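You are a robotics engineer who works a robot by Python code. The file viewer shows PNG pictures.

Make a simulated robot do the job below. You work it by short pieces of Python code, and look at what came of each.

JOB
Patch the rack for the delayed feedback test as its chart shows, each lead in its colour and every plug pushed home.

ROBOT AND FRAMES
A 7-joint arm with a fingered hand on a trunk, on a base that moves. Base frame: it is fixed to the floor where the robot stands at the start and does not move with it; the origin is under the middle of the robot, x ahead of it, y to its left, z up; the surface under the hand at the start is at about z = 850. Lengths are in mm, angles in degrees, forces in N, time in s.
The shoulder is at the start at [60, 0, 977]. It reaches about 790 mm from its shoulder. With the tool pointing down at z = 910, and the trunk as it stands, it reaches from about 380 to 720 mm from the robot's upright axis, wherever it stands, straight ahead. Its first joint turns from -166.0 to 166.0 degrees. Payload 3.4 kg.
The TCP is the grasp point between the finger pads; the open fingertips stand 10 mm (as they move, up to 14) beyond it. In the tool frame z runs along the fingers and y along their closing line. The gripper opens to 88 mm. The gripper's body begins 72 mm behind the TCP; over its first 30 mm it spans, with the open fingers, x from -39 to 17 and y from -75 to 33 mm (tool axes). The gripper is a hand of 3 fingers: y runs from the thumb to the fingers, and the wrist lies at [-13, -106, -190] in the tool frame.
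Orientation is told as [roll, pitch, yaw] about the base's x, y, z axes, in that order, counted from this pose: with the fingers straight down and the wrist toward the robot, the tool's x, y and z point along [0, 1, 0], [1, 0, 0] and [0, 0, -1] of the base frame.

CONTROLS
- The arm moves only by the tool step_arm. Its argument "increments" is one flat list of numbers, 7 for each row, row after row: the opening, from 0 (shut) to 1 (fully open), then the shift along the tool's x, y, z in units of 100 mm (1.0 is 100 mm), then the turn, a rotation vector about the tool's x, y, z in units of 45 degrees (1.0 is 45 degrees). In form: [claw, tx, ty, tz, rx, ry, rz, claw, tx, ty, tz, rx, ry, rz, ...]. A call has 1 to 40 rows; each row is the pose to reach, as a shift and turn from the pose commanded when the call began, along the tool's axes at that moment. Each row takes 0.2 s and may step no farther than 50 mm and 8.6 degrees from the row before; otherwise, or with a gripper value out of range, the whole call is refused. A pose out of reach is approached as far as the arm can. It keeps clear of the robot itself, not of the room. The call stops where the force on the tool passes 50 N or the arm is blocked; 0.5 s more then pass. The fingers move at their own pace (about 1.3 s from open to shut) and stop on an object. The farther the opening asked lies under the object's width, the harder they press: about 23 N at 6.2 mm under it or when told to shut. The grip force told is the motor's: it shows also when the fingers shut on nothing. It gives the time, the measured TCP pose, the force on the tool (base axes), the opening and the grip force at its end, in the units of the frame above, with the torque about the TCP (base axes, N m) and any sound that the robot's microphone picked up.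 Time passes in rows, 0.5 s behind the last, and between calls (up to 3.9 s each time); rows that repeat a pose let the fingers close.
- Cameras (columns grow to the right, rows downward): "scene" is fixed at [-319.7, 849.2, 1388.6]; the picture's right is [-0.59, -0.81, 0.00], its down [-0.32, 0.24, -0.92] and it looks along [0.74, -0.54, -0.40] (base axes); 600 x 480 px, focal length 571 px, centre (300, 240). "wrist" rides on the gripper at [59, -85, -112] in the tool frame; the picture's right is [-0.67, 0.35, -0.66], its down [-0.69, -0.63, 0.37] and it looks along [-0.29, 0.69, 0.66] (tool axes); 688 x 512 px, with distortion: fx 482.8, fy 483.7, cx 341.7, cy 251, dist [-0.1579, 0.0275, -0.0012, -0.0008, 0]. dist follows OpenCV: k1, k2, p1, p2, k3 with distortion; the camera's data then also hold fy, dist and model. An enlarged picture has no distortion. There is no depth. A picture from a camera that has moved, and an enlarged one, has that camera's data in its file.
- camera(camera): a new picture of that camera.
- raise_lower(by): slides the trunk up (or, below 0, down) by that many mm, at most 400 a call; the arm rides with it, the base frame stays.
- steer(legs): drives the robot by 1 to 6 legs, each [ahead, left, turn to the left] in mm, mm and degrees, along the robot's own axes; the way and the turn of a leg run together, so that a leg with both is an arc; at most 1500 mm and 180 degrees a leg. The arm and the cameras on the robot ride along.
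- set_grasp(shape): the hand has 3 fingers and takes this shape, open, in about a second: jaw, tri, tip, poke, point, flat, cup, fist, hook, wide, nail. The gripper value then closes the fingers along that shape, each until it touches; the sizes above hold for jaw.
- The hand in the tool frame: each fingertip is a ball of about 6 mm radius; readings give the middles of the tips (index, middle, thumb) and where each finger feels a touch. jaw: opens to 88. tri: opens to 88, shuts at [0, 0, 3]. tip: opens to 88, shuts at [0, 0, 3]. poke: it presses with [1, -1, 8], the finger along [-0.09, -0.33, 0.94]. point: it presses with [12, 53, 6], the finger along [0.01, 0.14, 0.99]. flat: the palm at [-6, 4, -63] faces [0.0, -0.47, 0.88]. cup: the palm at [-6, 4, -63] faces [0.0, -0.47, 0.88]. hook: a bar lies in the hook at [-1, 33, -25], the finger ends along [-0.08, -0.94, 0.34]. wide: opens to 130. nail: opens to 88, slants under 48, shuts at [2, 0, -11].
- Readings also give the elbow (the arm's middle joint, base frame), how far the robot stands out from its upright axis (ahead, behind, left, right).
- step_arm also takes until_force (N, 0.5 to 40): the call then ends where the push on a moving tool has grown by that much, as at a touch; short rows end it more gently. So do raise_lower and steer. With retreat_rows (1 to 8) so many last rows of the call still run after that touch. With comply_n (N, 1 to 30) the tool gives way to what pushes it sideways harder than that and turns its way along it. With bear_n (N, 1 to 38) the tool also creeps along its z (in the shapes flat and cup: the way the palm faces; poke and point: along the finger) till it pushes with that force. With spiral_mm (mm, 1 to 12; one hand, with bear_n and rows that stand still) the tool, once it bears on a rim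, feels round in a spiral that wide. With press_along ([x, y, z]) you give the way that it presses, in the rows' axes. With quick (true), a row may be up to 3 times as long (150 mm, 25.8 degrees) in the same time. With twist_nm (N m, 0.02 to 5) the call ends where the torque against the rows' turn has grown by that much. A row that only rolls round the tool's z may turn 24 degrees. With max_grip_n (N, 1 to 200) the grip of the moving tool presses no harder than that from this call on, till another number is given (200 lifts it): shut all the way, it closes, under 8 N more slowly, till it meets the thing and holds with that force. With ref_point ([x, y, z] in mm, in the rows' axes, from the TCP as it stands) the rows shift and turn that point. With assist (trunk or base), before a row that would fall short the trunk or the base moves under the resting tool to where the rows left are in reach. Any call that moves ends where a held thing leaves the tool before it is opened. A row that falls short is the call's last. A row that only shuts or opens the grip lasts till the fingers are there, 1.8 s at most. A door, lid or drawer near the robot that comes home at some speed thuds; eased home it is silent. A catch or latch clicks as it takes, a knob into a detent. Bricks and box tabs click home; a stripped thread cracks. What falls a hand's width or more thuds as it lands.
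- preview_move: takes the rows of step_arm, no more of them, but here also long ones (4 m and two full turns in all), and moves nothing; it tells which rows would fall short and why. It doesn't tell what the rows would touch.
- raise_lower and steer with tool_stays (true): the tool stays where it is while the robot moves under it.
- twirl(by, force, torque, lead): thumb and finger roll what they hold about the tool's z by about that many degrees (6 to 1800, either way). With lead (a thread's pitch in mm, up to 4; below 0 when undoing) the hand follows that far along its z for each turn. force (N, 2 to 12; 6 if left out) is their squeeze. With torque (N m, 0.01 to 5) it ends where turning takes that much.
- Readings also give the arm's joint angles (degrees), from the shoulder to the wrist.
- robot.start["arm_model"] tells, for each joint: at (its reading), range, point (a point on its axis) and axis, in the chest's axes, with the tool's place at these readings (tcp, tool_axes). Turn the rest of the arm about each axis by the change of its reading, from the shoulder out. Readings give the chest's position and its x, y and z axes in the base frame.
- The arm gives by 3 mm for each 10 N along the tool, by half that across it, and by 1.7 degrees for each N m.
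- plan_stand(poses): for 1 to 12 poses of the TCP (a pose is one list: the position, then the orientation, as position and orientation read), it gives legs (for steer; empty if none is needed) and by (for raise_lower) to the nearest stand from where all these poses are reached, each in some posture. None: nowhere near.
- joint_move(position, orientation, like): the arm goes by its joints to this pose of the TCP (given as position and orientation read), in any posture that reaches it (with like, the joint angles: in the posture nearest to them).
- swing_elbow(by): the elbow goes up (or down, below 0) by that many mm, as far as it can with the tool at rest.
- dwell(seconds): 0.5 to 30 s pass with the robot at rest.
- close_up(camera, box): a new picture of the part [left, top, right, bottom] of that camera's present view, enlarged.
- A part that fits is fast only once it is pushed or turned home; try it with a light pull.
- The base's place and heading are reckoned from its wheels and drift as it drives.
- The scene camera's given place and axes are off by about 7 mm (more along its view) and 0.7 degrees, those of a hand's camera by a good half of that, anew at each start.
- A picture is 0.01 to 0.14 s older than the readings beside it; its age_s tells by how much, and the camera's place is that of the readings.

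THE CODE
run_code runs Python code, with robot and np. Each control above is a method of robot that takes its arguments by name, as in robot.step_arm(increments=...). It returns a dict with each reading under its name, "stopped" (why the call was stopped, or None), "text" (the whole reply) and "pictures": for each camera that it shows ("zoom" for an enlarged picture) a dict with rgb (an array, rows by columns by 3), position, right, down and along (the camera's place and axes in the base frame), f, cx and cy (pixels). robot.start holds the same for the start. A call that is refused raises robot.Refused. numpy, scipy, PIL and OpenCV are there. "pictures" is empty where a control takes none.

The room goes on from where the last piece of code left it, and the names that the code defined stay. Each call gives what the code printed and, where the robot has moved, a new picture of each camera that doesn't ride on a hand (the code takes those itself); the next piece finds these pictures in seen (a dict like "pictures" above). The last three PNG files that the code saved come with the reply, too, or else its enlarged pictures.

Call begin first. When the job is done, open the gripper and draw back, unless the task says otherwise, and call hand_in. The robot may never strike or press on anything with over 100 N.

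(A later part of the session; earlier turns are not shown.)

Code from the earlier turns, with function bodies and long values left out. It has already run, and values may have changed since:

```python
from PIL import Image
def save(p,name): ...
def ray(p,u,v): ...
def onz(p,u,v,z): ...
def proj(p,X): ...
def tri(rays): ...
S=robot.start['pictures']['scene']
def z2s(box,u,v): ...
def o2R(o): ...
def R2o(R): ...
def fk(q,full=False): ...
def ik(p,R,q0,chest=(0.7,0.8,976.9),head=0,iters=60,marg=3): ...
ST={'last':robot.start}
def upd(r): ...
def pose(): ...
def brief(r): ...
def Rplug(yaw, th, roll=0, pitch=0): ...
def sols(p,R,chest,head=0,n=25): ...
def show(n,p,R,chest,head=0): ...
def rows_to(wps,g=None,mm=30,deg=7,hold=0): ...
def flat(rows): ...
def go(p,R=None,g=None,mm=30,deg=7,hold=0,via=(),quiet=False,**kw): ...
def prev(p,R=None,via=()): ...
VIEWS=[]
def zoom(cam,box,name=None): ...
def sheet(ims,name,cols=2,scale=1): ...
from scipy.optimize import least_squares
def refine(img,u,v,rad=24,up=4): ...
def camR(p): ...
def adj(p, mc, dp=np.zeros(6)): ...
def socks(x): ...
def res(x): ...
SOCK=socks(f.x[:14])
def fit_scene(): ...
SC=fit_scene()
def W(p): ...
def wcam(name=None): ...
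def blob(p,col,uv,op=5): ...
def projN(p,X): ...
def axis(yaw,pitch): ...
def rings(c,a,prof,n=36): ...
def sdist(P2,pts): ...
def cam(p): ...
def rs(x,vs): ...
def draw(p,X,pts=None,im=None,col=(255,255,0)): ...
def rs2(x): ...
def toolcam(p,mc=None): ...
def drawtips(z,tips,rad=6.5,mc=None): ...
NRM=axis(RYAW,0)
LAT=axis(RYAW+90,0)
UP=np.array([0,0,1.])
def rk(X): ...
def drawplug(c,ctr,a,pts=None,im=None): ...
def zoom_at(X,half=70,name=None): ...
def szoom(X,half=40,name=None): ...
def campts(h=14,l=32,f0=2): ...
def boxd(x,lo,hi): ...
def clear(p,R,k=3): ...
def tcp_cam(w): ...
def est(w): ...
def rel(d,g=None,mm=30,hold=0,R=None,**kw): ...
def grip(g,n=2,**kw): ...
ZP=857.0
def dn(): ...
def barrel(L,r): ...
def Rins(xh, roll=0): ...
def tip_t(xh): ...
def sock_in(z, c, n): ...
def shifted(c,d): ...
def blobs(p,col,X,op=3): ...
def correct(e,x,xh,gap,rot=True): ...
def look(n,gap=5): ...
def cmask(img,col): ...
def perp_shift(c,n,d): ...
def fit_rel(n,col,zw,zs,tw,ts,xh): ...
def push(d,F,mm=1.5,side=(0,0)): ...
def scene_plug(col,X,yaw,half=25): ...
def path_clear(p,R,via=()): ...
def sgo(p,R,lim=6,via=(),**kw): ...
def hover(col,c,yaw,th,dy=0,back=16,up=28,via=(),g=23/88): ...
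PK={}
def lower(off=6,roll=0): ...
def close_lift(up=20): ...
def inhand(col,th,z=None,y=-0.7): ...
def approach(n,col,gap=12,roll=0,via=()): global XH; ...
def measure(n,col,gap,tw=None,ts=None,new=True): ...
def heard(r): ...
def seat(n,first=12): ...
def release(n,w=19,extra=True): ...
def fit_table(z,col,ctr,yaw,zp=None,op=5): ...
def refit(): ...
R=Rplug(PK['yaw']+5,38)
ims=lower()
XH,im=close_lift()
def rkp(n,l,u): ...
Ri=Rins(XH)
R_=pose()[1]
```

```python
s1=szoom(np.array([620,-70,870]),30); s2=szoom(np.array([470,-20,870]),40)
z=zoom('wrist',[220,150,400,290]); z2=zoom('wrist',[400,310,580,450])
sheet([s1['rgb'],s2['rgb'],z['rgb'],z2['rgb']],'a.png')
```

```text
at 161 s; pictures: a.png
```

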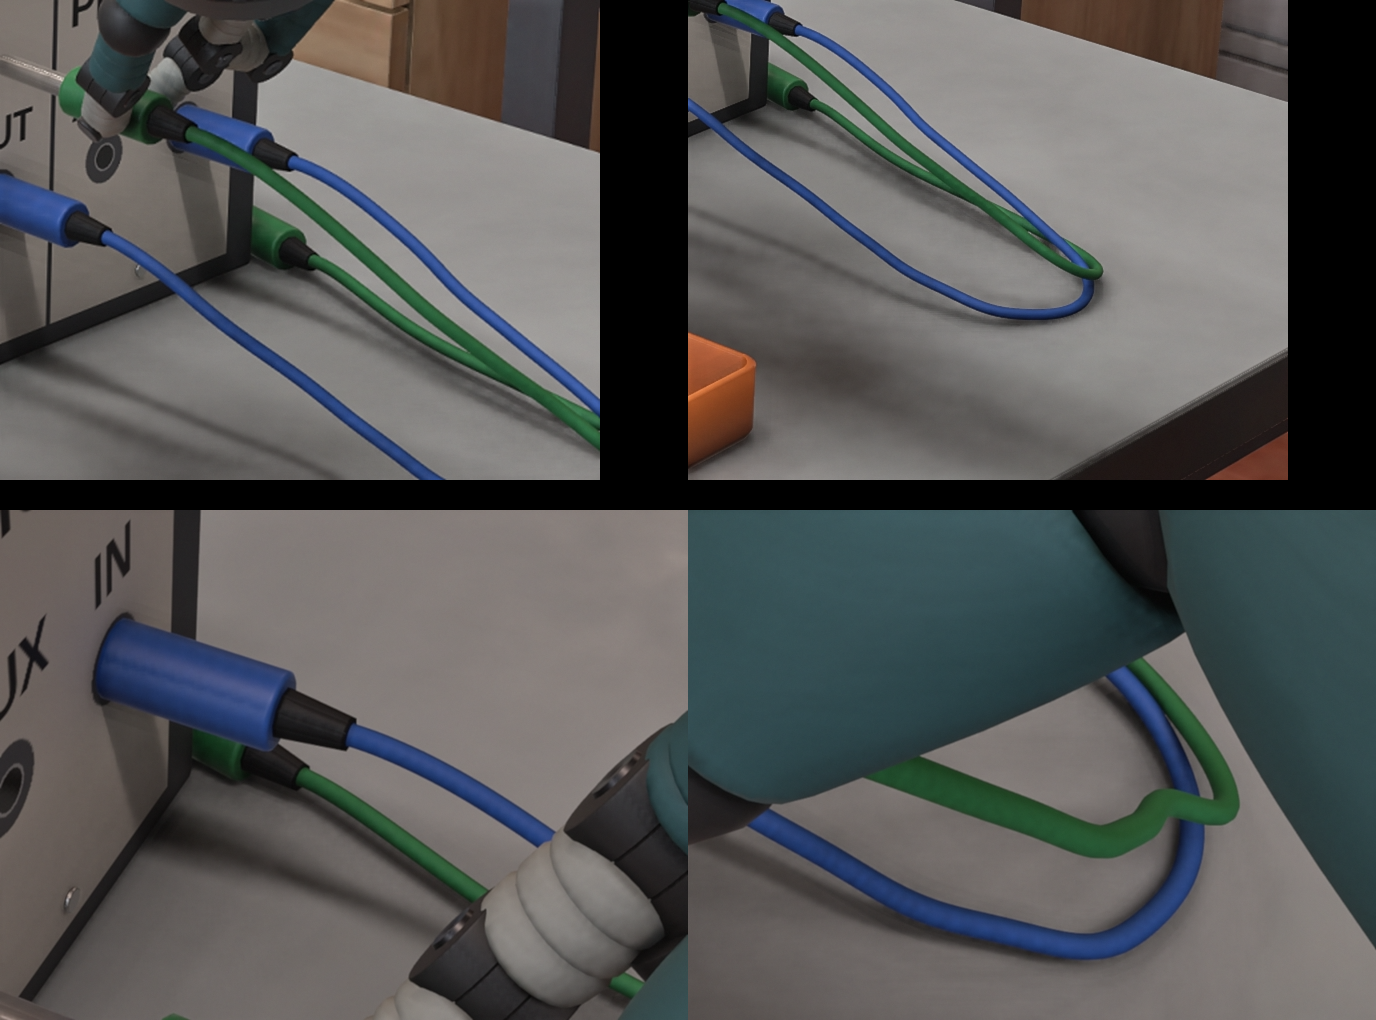

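```python
Rh=Rplug(10,33)
r=sgo(rkp(-110,-480,130),Rh,via=[(rkp(-100,-400,100),Rh)],mm=12,hold=1)
a1=szoom(np.array([540,-100,930]),75)['rgb']
r=sgo(rkp(-120,-500,270),Rh,mm=12,hold=1)
a2=szoom(np.array([540,-100,990]),100)['rgb']
sheet([a1,a2],'a.png')
```

```text
go: pos [ 543.3 -132.4 1035.4] err [-0.57 -2.27 -0.28] ori [33.1, 0.1, -80.0] F [-0.4, 0.8, -0.5] w 8.5 10.7 q [-35.   4. -44. 102. -37.  40. 104.] 
go: pos [ 535.7 -149.2 1175.8] err [-0.61  1.98  0.12] ori [33.1, 0.0, -80.0] F [0.0, 0.3, 0.1] w 8.6 10.5 q [-29.   6. -44.  74. -21.  60.  82.]
at 170 s; pictures: scene, a.png
```

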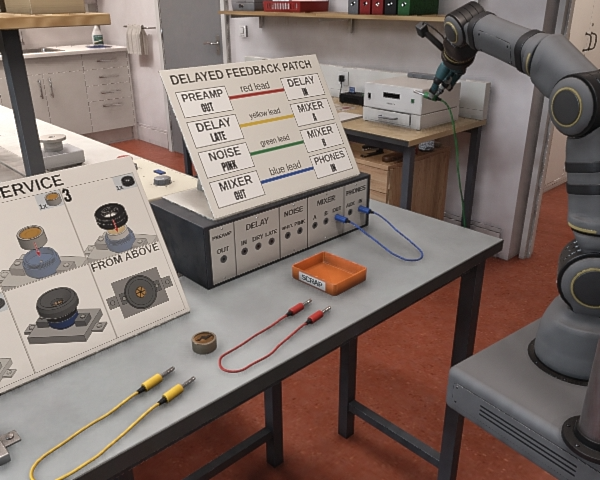

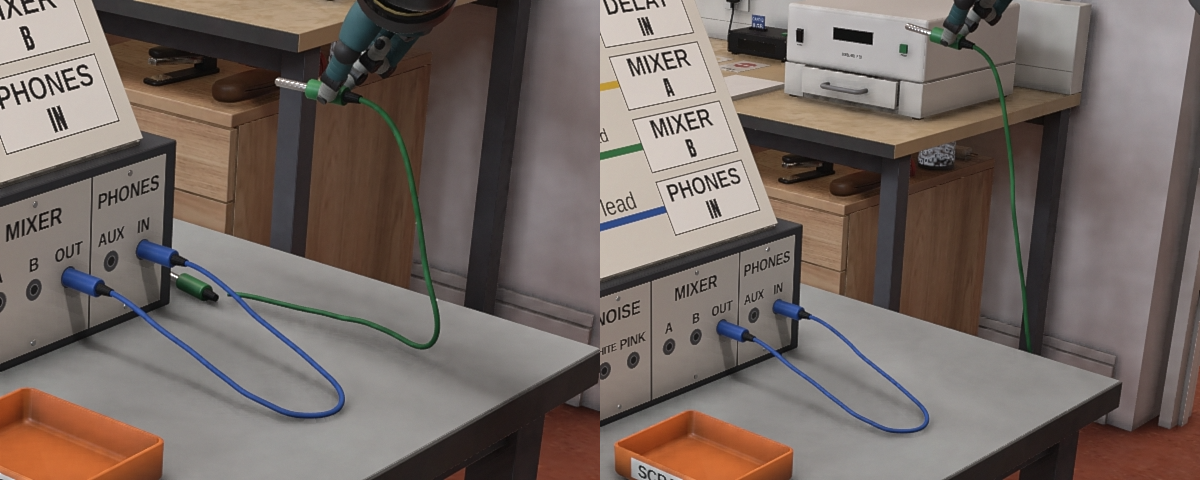

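```python
s=szoom(np.array([520,-270,860]),60); 
print([onz(adj(S,SC),u,v,850) for u,v in ((466,226),(503,236),(380,199))])
prev((545,-320,1200),Rh)
r=go((545,-320,1200),Rh,mm=12,hold=1)
sheet([s['rgb'],szoom(np.array([520,-300,950]),130)['rgb'],wcam()['rgb']],'a.png')
```

```text
[array([ 500.61, -266.91,  850.  ]), array([ 406.89, -285.12,  850.  ]), array([ 776.33, -239.33,  850.  ])]
every row is in reach
fingertips at the last pose, as now bent (base frame): [[550.0, -329.0, 1197.0], [514.0, -324.0, 1236.0], [546.0, -310.0, 1198.0]]
go: pos [ 547.2 -321.8 1197.8] err [ 2.2 -1.8 -2.2] ori [33.1, 0.1, -79.9] F [-0.2, 1.2, -0.9] w 9.3 9.9 q [ 20.  34. -38.  32.  21.  70.  50.]
at 177 s; pictures: scene, a.png
```

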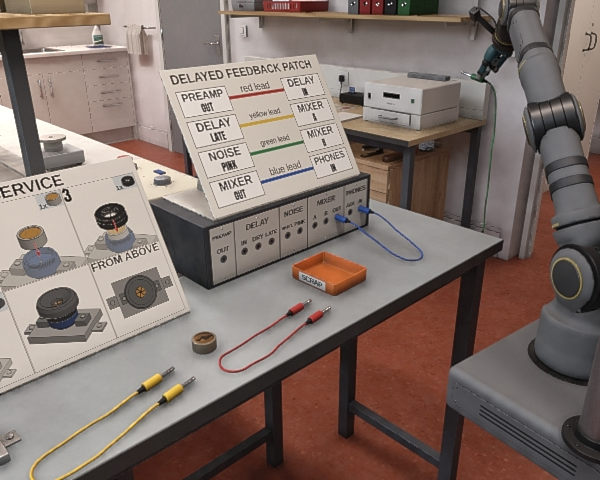

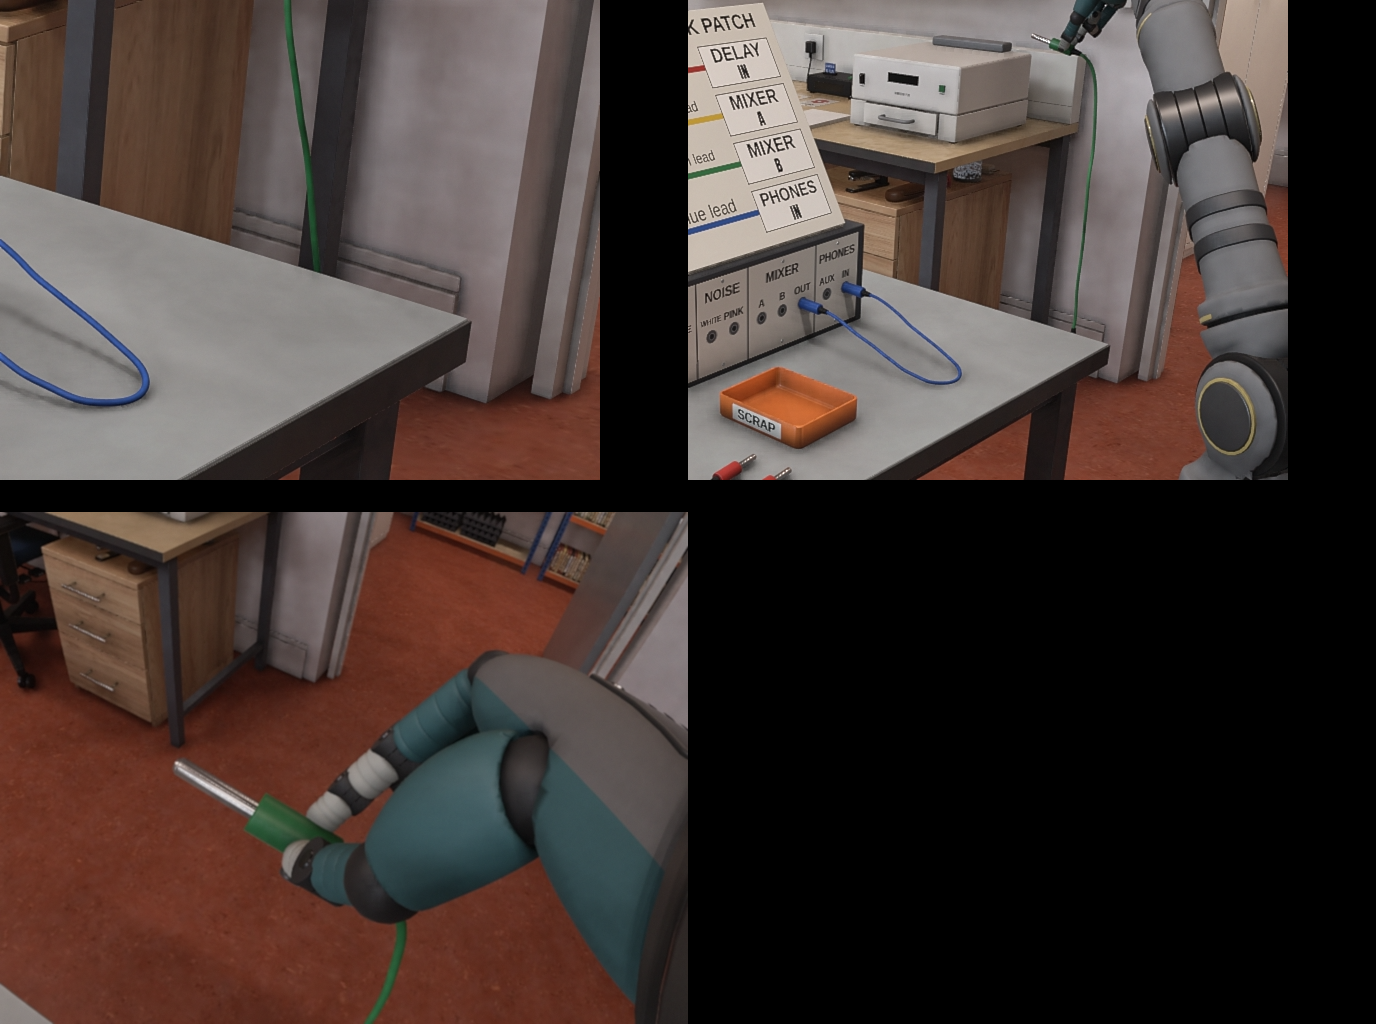

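```python
r=upd(robot.raise_lower(by=135)); brief(r)
prev((520,-300,1380),Rplug(10,25))
r=go((520,-300,1380),Rplug(10,25),mm=10,hold=3)
XH,im=inhand('green',18)
s=szoom(np.array([490,-300,930]),60)
sheet([im,s['rgb']],'a.png')
```

```text
{'time': 180.5, 'stopped': None, 'position': [546.0, -320.3, 1332.2], 'orientation': [33.1, 0.1, -79.9], 'force': [-0.1, 0.6, 0.2], 'torque': [-0.04, 0.01, -0.04], 'gripper_width': 8.7, 'finger_force': 9.9, 'joint angles': [19.0, 34.6, -40.2, 31.5, 22.8, 70.5, 49.6]}
would fall short: row 1, 2 (row 1: the arm is stretched; short by 16.0 mm and 2.0 degrees; no clear posture reaches the last pose from here; it does with the base 200.0 mm ahead and 0.0 to the left; it does with the tool turned by [5.0, -30.0, 0.0] degrees about the base axes; with assist the robot looks for a place from which the rows are in reach)
fingertips at the last pose, as now bent (base frame): [[524.0, -309.0, 1379.0], [493.0, -303.0, 1423.0], [520.0, -289.0, 1380.0]]
go: pos [ 540.7 -317.1 1343.2] err [ 20.7 -17.1 -36.8] ori [30.9, 0.0, -79.9] F [-0.1, -0.3, -0.4] w 0.0 4.5 q [ 27.  42. -37.  13.  24.  81.  52.] stopped in row 3: the held thing left the tool; the commanded pose is now the measured one
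Traceback (most recent call last):
  File "code54", line 5, in <module>
    XH,im=inhand('green',18)
          ~~~~~~^^^^^^^^^^^^
  File "code42", line 5, in inhand
    pts=blobs(dict(c),col,rings(x0[:3],axis(0,th),barrel(BL+8,BR+4)),5)
  File "code30", line 20, in blobs
    pts=np.concatenate([c[:,0,:] for c in cs]); hull=cv2.convexHull(pts); pts=pts.astype(float)
ValueError: need at least one array to concatenate
at 182 s; pictures: scene, 293_zoom.png
```

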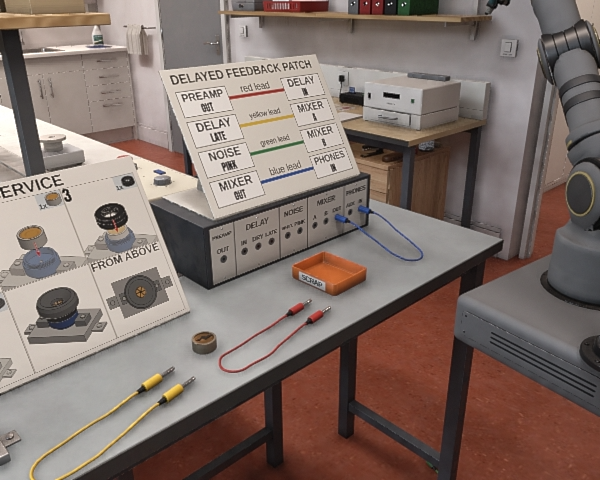

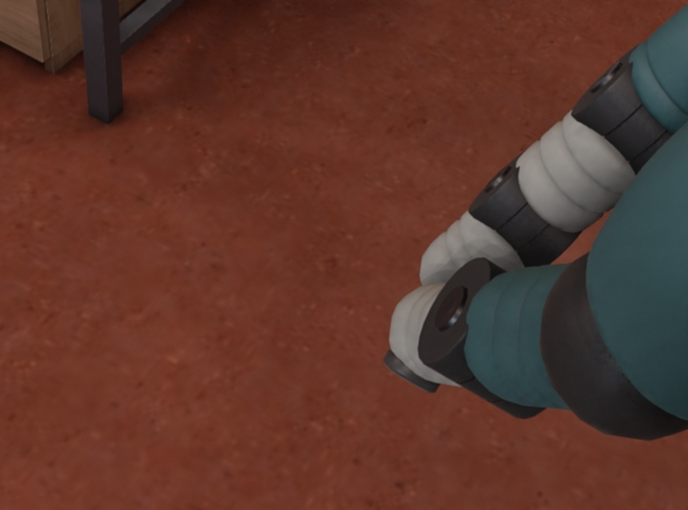

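```python
print(ST['last']['text'])
r=upd(robot.dwell(seconds=1.5)); print(heard(r))
grip(30/88,max_grip_n=200)
r=go((480,-290,1200),Rplug(20,20),mm=25)
w=wcam('a.png'); print(w['along'],proj(cam(w),(500,-320,0)))
print(proj(adj(S,SC),(500,-320,0)))
s=zoom('scene',[330,330,510,474],'b.png')
```

```text
time: 181.9
position: [540.7, -317.1, 1343.2]
orientation: [30.9, 0.0, -79.9]
force: [-0.1, -0.3, -0.4]
torque: [0.0, -0.01, 0.0]
gripper_width: 0.0
finger_force: 4.5
shape: tip
fingertips: [[1.7, 4.1, 2.7], [-7.1, -2.8, -39.8], [-0.4, -6.6, 3.0]]
joint angles: [27.4, 41.8, -37.3, 12.8, 24.2, 81.0, 51.7]
elbow: [221.0, -108.7, 1286.6]
out of reach, approached as far as the arm can: row 2 (row 2: the arm is stretched; short by 5.0 mm and 1.0 degrees)
joints allow a turn about the tool's z of: [0.0, 0.0]
trunk travel left (down, up): [-585.0, 5.0]
robot x, y, heading: [-0.1, -3.5, -0.0]
stands out: [552.0, 245.0, 249.0, 361.0]
chest position: [-0.9, -1.1, 1111.4]
chest axes: [[1.0, 0.0, 0.0002], [0.0, 1.0, -0.0002], [-0.0002, 0.0002, 1.0]]
heard: thud, thud
stopped in row 3: the held thing left the tool; the commanded pose is now the measured one
[]
grip w 30.6 f 0.1 tips [[-0.3, 20.9, 2.2], [-7.6, -2.9, -39.3], [-0.3, -21.0, 1.8]] touch None F [-0.13, -0.2, -0.14] 
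go: pos [ 479.1 -287.9 1200.9] err [-0.9  2.1  0.9] ori [20.2, -0.2, -70.2] F [0.5, -0.5, 0.1] w 30.7 0.0 q [ -4.   9. -43.  88.   1.  44.  40.] 
[ 0.2  -0.67 -0.72] [144.89 542.07]
[447.94 474.72]
at 187 s; pictures: scene, a.png, b.png
```

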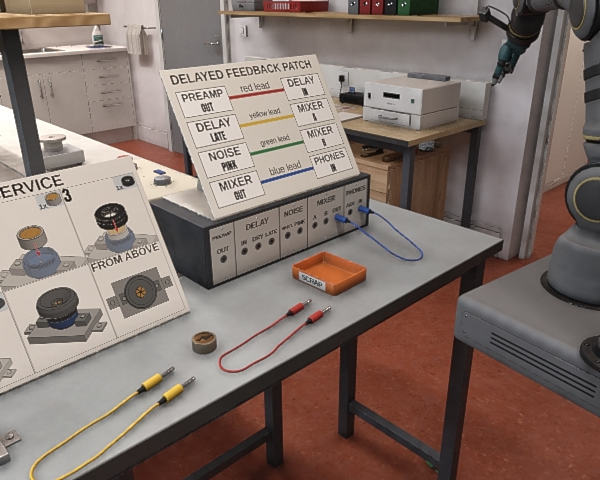

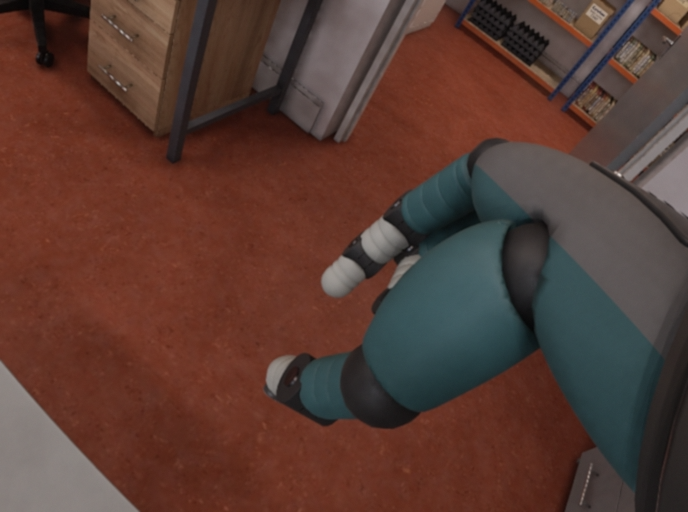

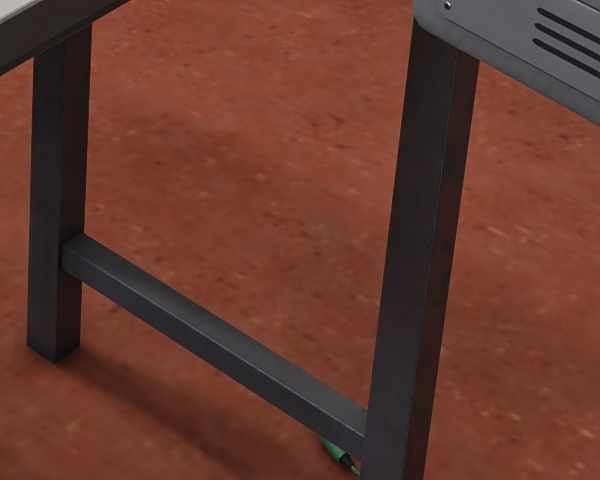

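```python
print(onz(cam(s),335,450,7), onz(cam(s),55,360,0))
Rl=Rplug(20,15,35)
pv=robot.preview_move(increments=flat(rows_to([((460,-400,1120),Rl)]))); print(pv['text'])
def safe(p,R=None,via=(),**kw):
    t=robot.preview_move(increments=flat(rows_to(list(via)+[(p,R)])))['text']
    if 'every row is in reach' not in t: print('NOT MOVED:',t); return None
    return go(p,R,via=via,**kw)
r=safe((460,-400,1120),Rl,hold=1)
w=wcam('a.png'); print(w['along'],proj(cam(w),(550,-330,0)))
```

```text
[ 555.26 -301.27    7.  ] [ 811.64 -172.49    0.  ]
would fall short: row 6 (row 6: the arm is stretched; short by 22.0 mm and 6.0 degrees; no clear posture reaches the last pose from here; it does with the base 0.0 mm ahead and -100.0 to the left; it does with the tool turned by [-14.0, -20.0, -17.0] degrees about the base axes; with assist the robot looks for a place from which the rows are in reach)
fingertips at the last pose, as now bent (base frame): [[466.0, -416.0, 1105.0], [451.0, -424.0, 1151.0], [455.0, -384.0, 1130.0]]
NOT MOVED: would fall short: row 6 (row 6: the arm is stretched; short by 22.0 mm and 6.0 degrees; no clear posture reaches the last pose from here; it does with the base 0.0 mm ahead and -100.0 to the left; it does with the tool turned by [-14.0, -20.0, -17.0] degrees about the base axes; with assist the robot looks for a place from which the rows are in reach)
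fingertips at the last pose, as now bent (base frame): [[466.0, -416.0, 1105.0], [451.0, -424.0, 1151.0], [455.0, -384.0, 1130.0]]
[ 0.2  -0.67 -0.72] [135.18 522.76]
at 187 s; pictures: scene, a.png
```

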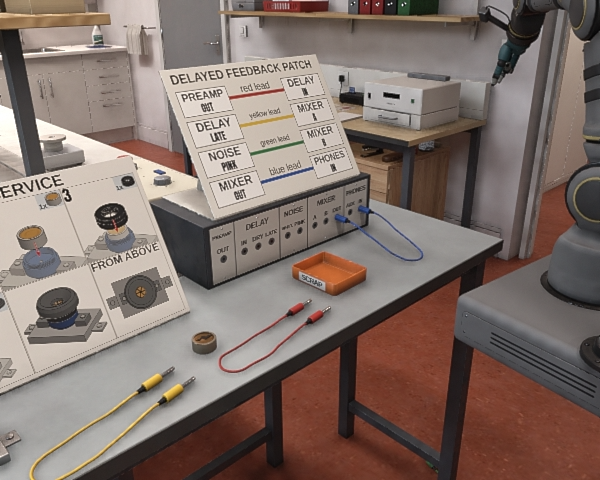

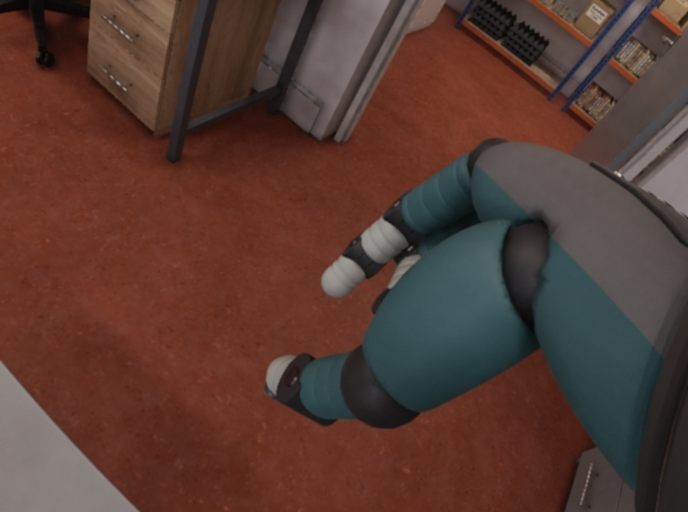

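```python
for n,uv in dict(leg=(174,161),drawer=(160,137),chair=(44,66),wall=(320,140),wall2=(341,142),grey=(582,453),grey2=(563,511)).items(): print(n,onz(cam(w),*uv,0))
FV=[w]
for p,R in [((430,-340,1100),Rplug(20,15,25)),((330,-400,1100),Rplug(60,15,10)),((300,-430,1150),Rplug(0,20,5))]:
    r=safe(p,R,hold=1)
    if r: FV.append(wcam())
sheet([v['rgb'] for v in FV[1:]],'a.png')
```

```text
leg [ 1481.69 -1129.61     0.  ]
drawer [ 1613.59 -1154.96     0.  ]
chair [2168.05 -952.66    0.  ]
wall [ 1323.55 -1811.57     0.  ]
wall2 [ 1270.79 -1908.59     0.  ]
grey [ -372.46 -1599.48     0.  ]
grey2 [ -395.77 -1327.88     0.  ]
go: pos [ 429.9 -342.7 1099.4] err [-0.1 -2.7 -0.6] ori [15.0, 25.0, -69.7] F [-0.2, -0.7, 0.9] w 30.7 0.0 q [ 24.  31. -37.  73.  28.  67.  16.] 
go: pos [ 329.1 -398.4 1101.5] err [-0.9  1.6  1.5] ori [14.9, 10.0, -30.1] F [0.2, 1.1, 0.0] w 30.7 0.0 q [ 48.  27. -27.  78.  42.  69. -47.] 
go: pos [ 302.1 -429.5 1147.8] err [ 2.1  0.5 -2.2] ori [20.1, 4.8, -90.1] F [-0.2, -0.1, -0.4] w 30.7 0.0 q [ 24.   9. -44.  95.  12.  41.  25.]
at 194 s; pictures: scene, a.png
```

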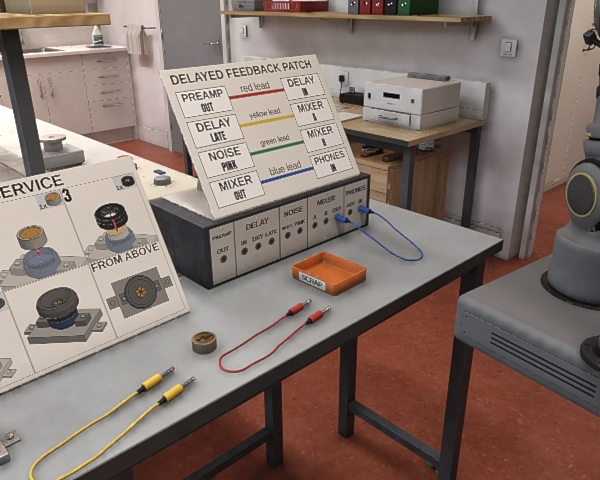

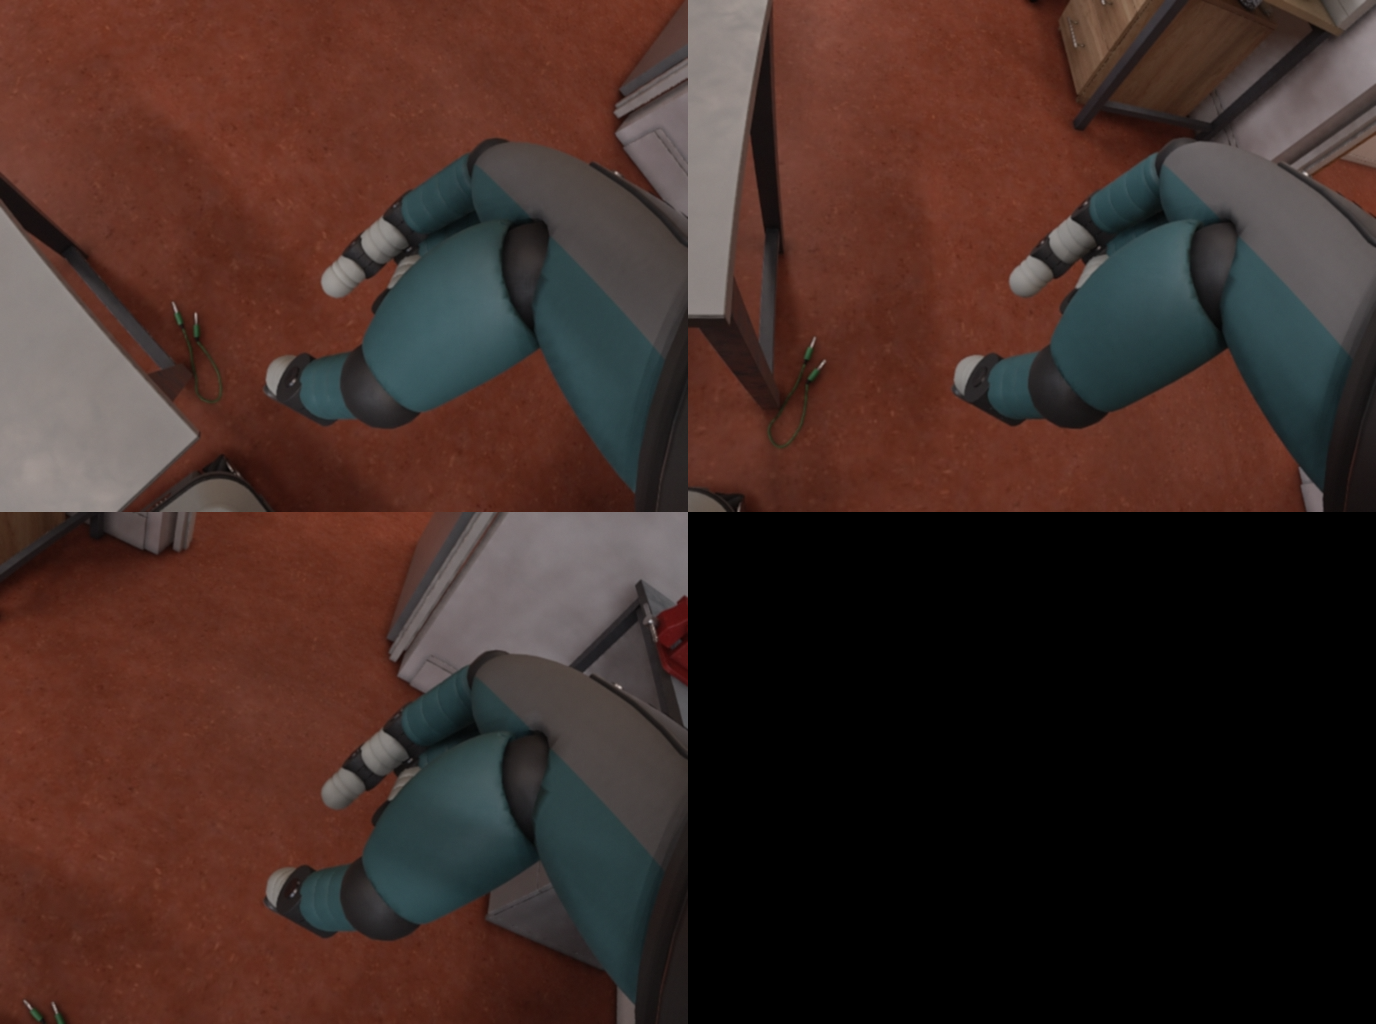

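```python
c1,c2,c3=[cam(v) for v in FV[1:4]]
for n,uv in dict(p1=(179,318),p1tip=(174,303),p2=(196,330),p2tip=(196,314),apex=(212,403),legF=(192,378),legB=(85,256),door=(616,125),wall=(686,215),doorB=(616,95),base=(222,457)).items(): print(n,onz(c1,*uv,5))
for n,uv in dict(p1=(121,356),p1tip=(126,338),p2=(126,375),p2tip=(137,361),apex=(92,446),legF=(92,407),legB=(96,254),deskleg=(390,128)).items(): print(n,onz(c2,*uv,5))
for n,uv in dict(door=(398,165),cab=(487,405),cab2=(603,458)).items(): print(n,onz(c3,*uv,0))
print(ST['last']['text'])
```

```text
p1 [ 560.45 -308.83    5.  ]
p1tip [ 598.36 -319.6     5.  ]
p2 [ 511.99 -326.      5.  ]
p2tip [ 544.8  -348.44    5.  ]
apex [ 342.92 -255.13    5.  ]
legF [ 421.18 -251.31    5.  ]
legB [ 819.24 -203.76    5.  ]
door [  247.02 -1968.4      5.  ]
wall [ -211.02 -2026.44     5.  ]
doorB [  337.11 -2076.58     5.  ]
base [ 222.33 -197.85    5.  ]
p1 [ 554.91 -306.66    5.  ]
p1tip [ 600.43 -312.98    5.  ]
p2 [ 510.05 -323.59    5.  ]
p2tip [ 546.04 -345.5     5.  ]
apex [ 342.26 -265.24    5.  ]
legF [ 429.57 -255.27    5.  ]
legB [ 811.53 -208.73    5.  ]
deskleg [ 1477.82 -1123.17     5.  ]
door [  213.84 -1932.96     0.  ]
cab [ -423.66 -1154.76     0.  ]
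cab2 [ -941.57 -1205.64     0.  ]
time: 194.1
position: [302.1, -429.5, 1147.8]
orientation: [20.1, 4.8, -90.1]
force: [-0.2, -0.1, -0.4]
torque: [0.01, -0.01, -0.02]
gripper_width: 30.7
finger_force: 0.0
shape: tip
fingertips: [[-0.3, 20.9, 2.2], [-7.6, -2.9, -39.3], [-0.3, -21.0, 1.8]]
joint angles: [24.5, 9.4, -43.7, 95.4, 12.4, 41.2, 25.3]
elbow: [109.3, -49.9, 1364.0]
joints allow a turn about the tool's z of: [80.0, -130.0]
trunk travel left (down, up): [-585.0, 5.0]
robot x, y, heading: [-0.1, -3.5, -0.0]
stands out: [331.0, 245.0, 249.0, 473.0]
chest position: [-1.1, -0.1, 1110.7]
chest axes: [[1.0, 0.0, 0.0006], [0.0, 1.0, 0.0], [-0.0006, 0.0, 1.0]]
at 194 s; pictures: none, as the robot has not moved
```

```python
print(robot.plan_stand(poses=[[511,-325,0,0,0,57],[557,-308,0,0,0,78]])['text'])
r=safe((390,0,1150),o2R([0,0,0]),via=[((380,-250,1150),o2R([10,0,-50]))])
print(r['stands out'])
r=upd(robot.steer(legs=[[-40,-740,0]])); print(r['stopped'],r['robot x, y, heading'],r['position'])
if not r['stopped']:
    r=upd(robot.steer(legs=[[320,0,0]])); print(r['stopped'],r['robot x, y, heading'],r['position'])
w=wcam('a.png')
```

```text
legs: [[150.0, -450.0, 0.0], [0.0, 0.0, 15.0]]
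by: -500.0
go: pos [ 389.2   -1.1 1150.9] err [-0.8 -1.1  0.9] ori [0.3, 0.3, 0.2] F [0.3, 0.0, -0.1] w 30.7 0.1 q [-12. -28. -12. 126.  -8.  44.   4.] 
[431.0, 245.0, 249.0, 237.0]
None [-40.7, -741.7, -0.1] [349.7, -744.4, 1151.4]
None [284.7, -748.2, 0.0] [671.5, -743.7, 1152.2]
at 205 s; pictures: scene, a.png
```

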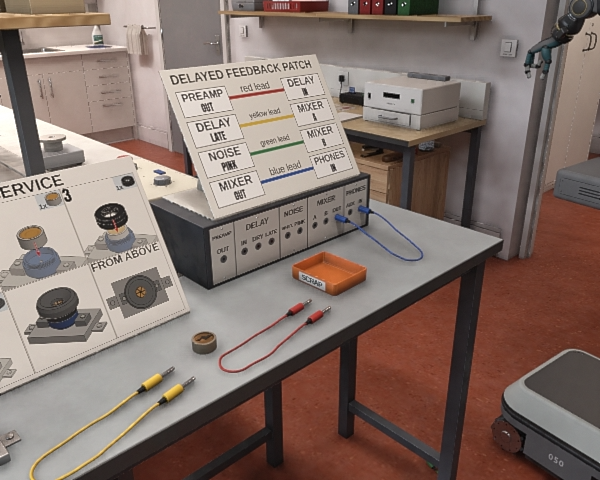

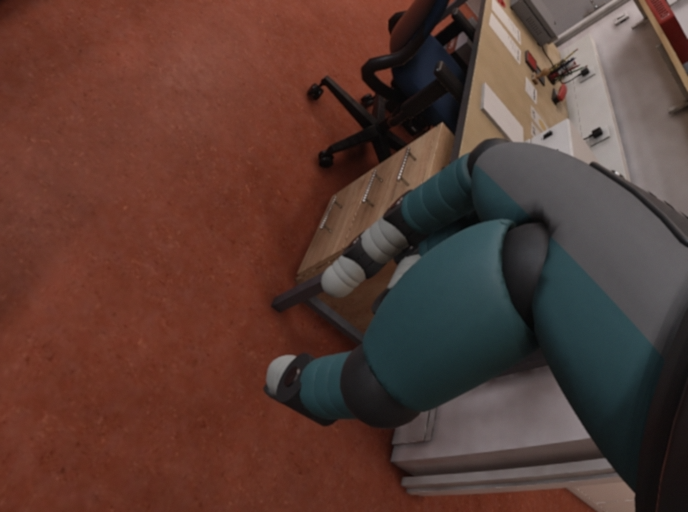

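```python
r=upd(robot.raise_lower(by=-300)); print(r['stopped'],r['position'])
r=upd(robot.raise_lower(by=-275)); print(r['stopped'],r['position'],r['trunk travel left (down, up)'])
r=upd(robot.steer(legs=[[0,0,62]])); print(r['text'])
r=safe((440,-450,330),o2R([0,0,60]),hold=1)
w=wcam('a.png')
```

```text
None [670.2, -744.7, 852.0]
None [670.6, -745.0, 578.0] [-10.0, 580.0]
time: 216.1
position: [457.0, -396.2, 578.0]
orientation: [0.3, 0.2, 63.8]
force: [0.3, 0.3, 0.2]
torque: [0.01, -0.01, 0.03]
gripper_width: 30.7
finger_force: 0.0
shape: tip
fingertips: [[-0.3, 20.9, 2.2], [-7.6, -2.9, -39.3], [-0.3, -21.0, 1.8]]
joint angles: [-12.3, -27.5, -12.0, 126.4, -7.4, 44.0, 3.5]
elbow: [296.1, -783.0, 782.5]
trunk travel left (down, up): [-11.0, 579.0]
robot x, y, heading: [282.1, -743.0, 63.6]
stands out: [431.0, 280.0, 270.0, 272.0]
chest position: [282.1, -744.9, 537.8]
chest axes: [[0.4431, 0.8965, 0.0008], [-0.8965, 0.4431, -0.0005], [-0.0007, -0.0005, 1.0]]
NOT MOVED: would fall short: row 5, 6, 7, 8, 9 (row 5: joint 4 at its end (1 is at the shoulder); short by 30.0 mm and 0.0 degrees; the last pose is in reach with the trunk moved by 150.0 mm; with assist the robot looks for a place from which the rows are in reach)
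fingertips at the last pose, as now bent (base frame): [[450.0, -432.0, 327.0], [444.0, -456.0, 369.0], [429.0, -468.0, 328.0]]
at 216 s; pictures: scene, a.png
```

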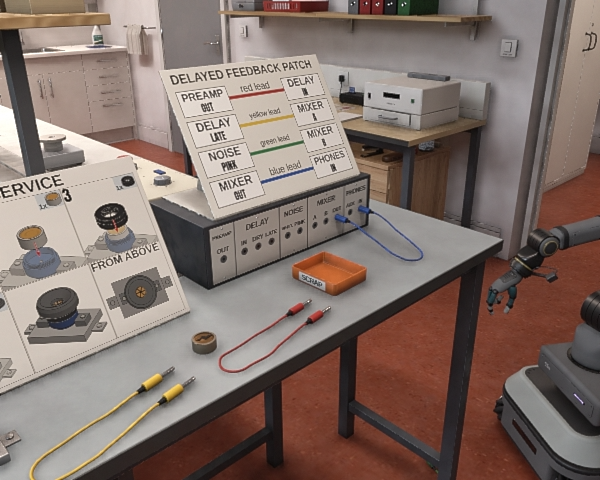

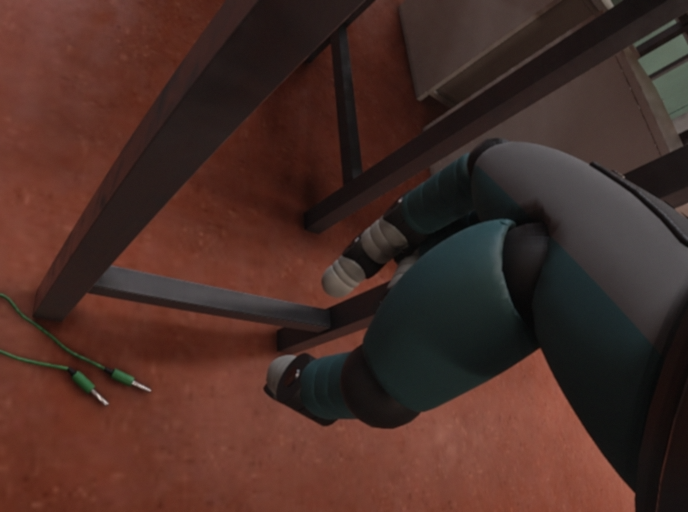

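```python
cw=cam(w)
for n,uv in dict(p1=(122,377),p1tip=(150,391),p2=(83,383),p2tip=(107,404),leg=(35,318),leg2=(62,320)).items(): print(n,onz(cw,*uv,6.5))
r=safe((505,-355,200),o2R([0,0,60]),via=[((505,-355,450),o2R([0,0,60]))],hold=1)
r=safe((505,-340,90),o2R([0,0,60]),hold=1)
w=wcam('a.png'); print(r['elbow'])
```

```text
p1 [ 556.11 -296.87    6.5 ]
p1tip [ 599.22 -307.69    6.5 ]
p2 [ 506.33 -316.4     6.5 ]
p2tip [ 543.34 -337.01    6.5 ]
leg [ 425.55 -248.19    6.5 ]
leg2 [ 459.46 -240.75    6.5 ]
go: pos [ 504.5 -356.1  200.6] err [-0.5 -1.1  0.6] ori [-0.2, 0.0, 60.0] F [-0.3, -0.3, -0.9] w 30.7 0.1 q [ 48.  58.  38. 127.  23. -36. -55.] 
go: pos [ 504.  -340.9   88.2] err [-1.  -0.9 -1.8] ori [0.4, 0.1, 60.0] F [0.2, -0.4, 0.0] w 30.7 0.0 q [ 42.  82.  32. 108.  11. -39. -53.] 
[547.6, -578.2, 545.5]
at 222 s; pictures: scene, a.png
```

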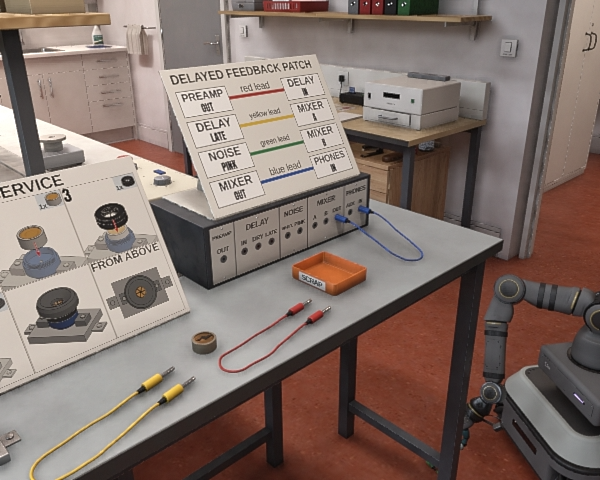

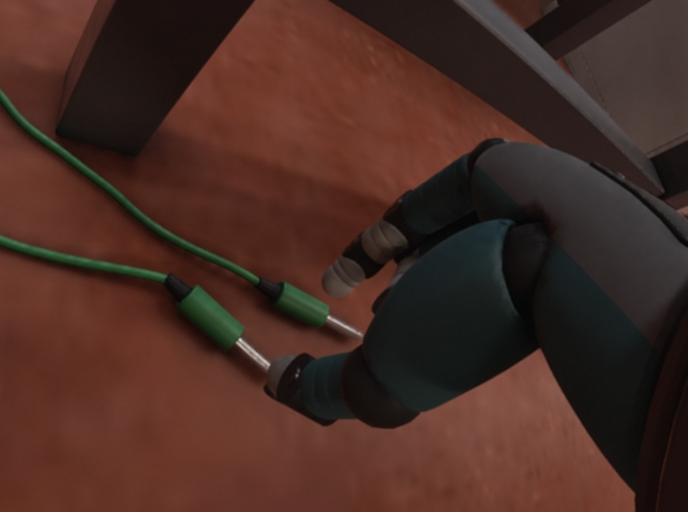

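```python
z=zoom('wrist',[140,230,380,410])
c,yaw,im=fit_table(z,'green',np.array([506,-316,6.6]),-30,zp=6.6); Image.fromarray(im).save('a.png')
a=axis(yaw,0); l=axis(yaw+90,0); cw=cam(w)
for n,uv,zz in (('p1',(300,304),6.5),('relief',(268,287),6),('cab',(240,271),3),('cab',(200,252),2),('cab',(165,232),2),('cab',(130,206),2)):
    d=onz(cw,*uv,zz)-c; print(n,round(d@a,1),round(d@l,1))
r=upd(robot.set_grasp(shape='nail')); grip(23/88)
PK.update(c=c,yaw=yaw,w=w)
for yy in (yaw+90,): prev(c+[0,0,-8],o2R([0,0,yy]))
```

```text
plug [ 505.88 -316.17    6.6 ] yaw -30.5 r 6.34 res75 0.86
p1 33.9 41.3
relief 14.1 35.2
cab -2.0 32.6
cab -23.2 24.9
cab -41.9 19.4
cab -61.6 16.4
grip w 22.5 f 0.1 tips [[2.7, 15.0, -10.6], [-6.5, -2.1, -40.0], [1.7, -18.2, -12.1]] touch None F [-0.21, 0.11, -0.04] 
every row is in reach
fingertips at the last pose, as now bent (base frame): [[513.0, -300.0, 10.0], [511.0, -321.0, 39.0], [496.0, -330.0, 11.0]]
at 225 s; pictures: scene, a.png
```

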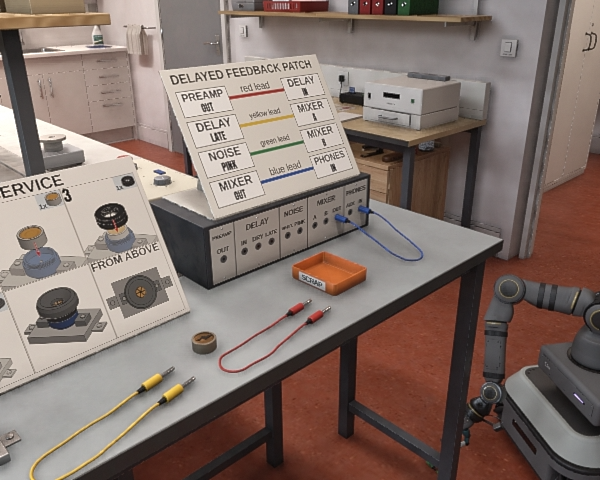

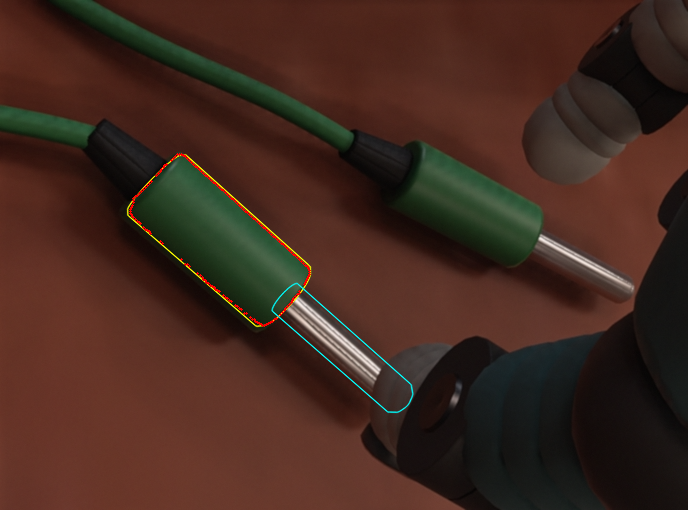

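```python
Rg=o2R([0,0,yaw+90]); NP=np.array([2,-1.5,-11.3])
tgt=c-a*4-Rg@NP
p,_=tcp_cam(wcam())
d=tgt-p
rel(d*[1,1,0]+[0,0,-30],R=Rg); rel([0,0,d[2]+30+12],mm=10)
z=zoom('wrist',[200,220,440,420])
r=rel([0,0,-16],mm=0.8,until_force=3); print(r['fingertips'],r.get('touch'))
w=wcam(); p,R=tcp_cam(w)
print('tip heights',[float((p+R@np.array(t))[2].round(1)) for t in r['fingertips']], [float((p+R@np.array(t))[2].round(1)) for t in r.get('touch') or [] if t is not None])
z2=zoom('wrist',[200,220,440,420]); sheet([z['rgb'],z2['rgb']],'a.png')
```

```text
go: pos [ 504.1 -311.7   57.3] err [-1.18  1.17 -1.1 ] ori [-0.2, 0.2, 59.5] F [0.5, 0.1, -0.6] w 23.6 0.1 q [ 37.  87.  32.  99.  15. -38. -55.] 
go: pos [ 504.5 -310.2    7.4] err [0.4  1.5  1.15] ori [-0.2, 0.2, 59.5] F [-0.2, -0.4, 0.4] w 23.6 0.1 q [ 35.  97.  30.  88.  10. -36. -53.] 
go: pos [ 505.9 -310.4   -3.5] err [ 1.4 -0.2  5.1] ori [-0.1, -0.1, 59.5] F [-0.5, -1.1, 2.4] w 22.2 0.0 q [ 34.  99.  30.  85.   9. -35. -52.] stopped in row 17: the force on the tool changed by as much as was asked; the commanded pose now lies on the row's line, as far along as the tool got
[[2.1, 16.5, -9.6], [-6.7, -2.7, -38.4], [1.4, -18.3, -10.8]] None
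tip heights [7.6, 36.4, 8.7] []
at 231 s; pictures: scene, a.png
```

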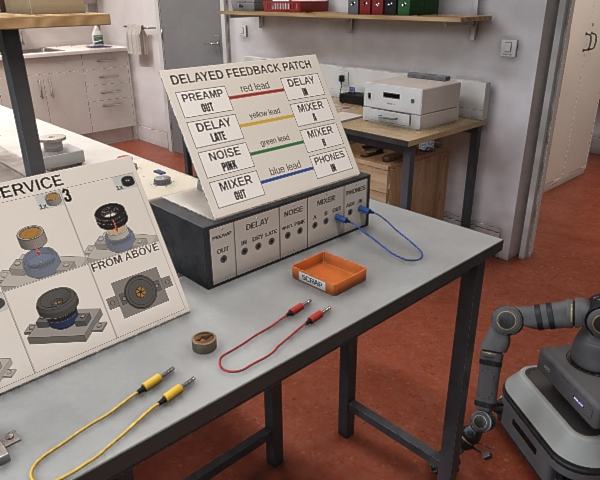

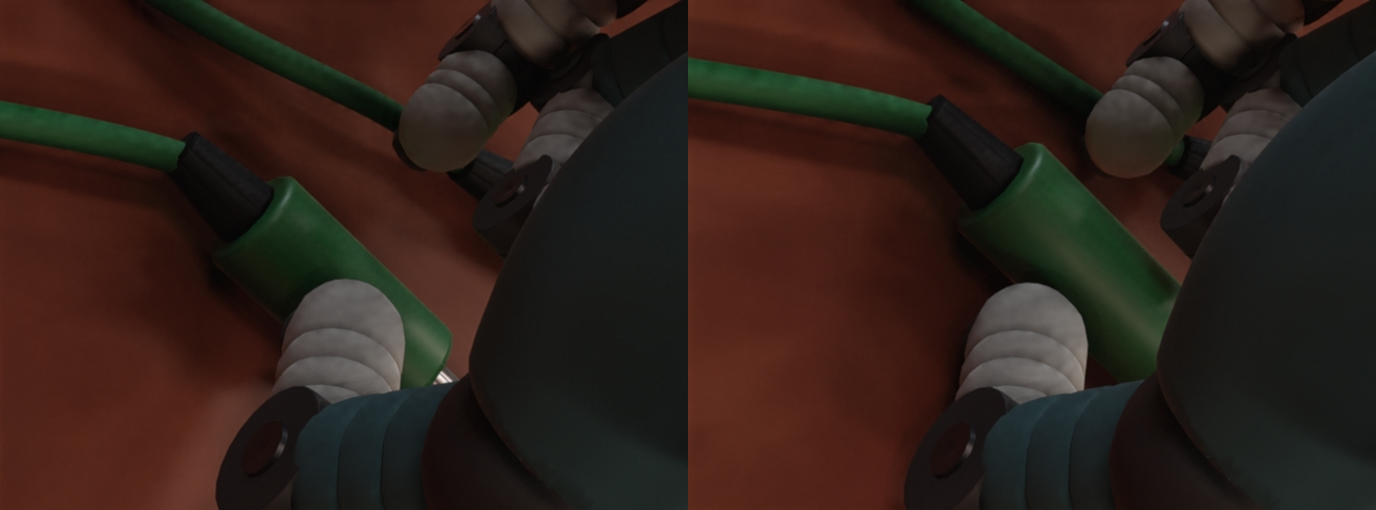

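```python
r=grip(0,n=3,max_grip_n=5,bear_n=3); print(r['position'])
z=zoom('wrist',[200,220,440,420])
r=rel([0,0,24],mm=8,hold=1); print(r['fingertips'],r.get('touch'))
z2=zoom('wrist',[200,220,440,420])
ims=[z['rgb'],z2['rgb']]
if not r['stopped']:
    for F in (10,200):
        grip(0,n=5,max_grip_n=F); ims.append(zoom('wrist',[200,220,440,420])['rgb'])
sheet([np.clip(i.astype(float)*1.6,0,255).astype(np.uint8) for i in ims],'a.png')
```

```text
grip w 9.0 f 4.9 tips [[3.2, 8.7, -10.9], [-6.9, -1.3, -48.4], [2.3, -12.8, -11.9]] touch [[2.9, 4.8, -9.6], None, [1.5, -9.1, -10.2]] F [0.26, -0.36, 2.82] 
[504.7, -310.4, -3.5]
go: pos [ 504.5 -312.    19.6] err [-0.2 -1.6 -0.9] ori [-0.1, 0.0, 59.5] F [-0.3, 0.1, -0.1] w 8.8 4.6 q [ 35.  94.  30.  91.  12. -36. -52.] 
[[2.9, 9.1, -10.4], [-6.9, -1.3, -48.4], [2.3, -12.8, -11.9]] [[2.9, 4.6, -9.8], None, [1.6, -8.6, -10.5]]
grip w 7.8 f 9.5 tips [[3.1, 8.6, -10.2], [-7.2, -2.1, -49.1], [2.3, -12.8, -11.9]] touch [[2.4, 5.6, -8.6], None, [2.0, -9.2, -10.8]] F [-0.07, 0.12, -0.11] 
grip w 6.0 f 23.0 tips [[3.1, 8.6, -10.2], [-7.2, -2.1, -49.1], [2.3, -10.5, -11.8]] touch [[2.0, 5.1, -8.3], None, [2.1, -8.4, -11.2]] F [-0.25, -0.23, -0.24]
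at 237 s; pictures: scene, a.png
```

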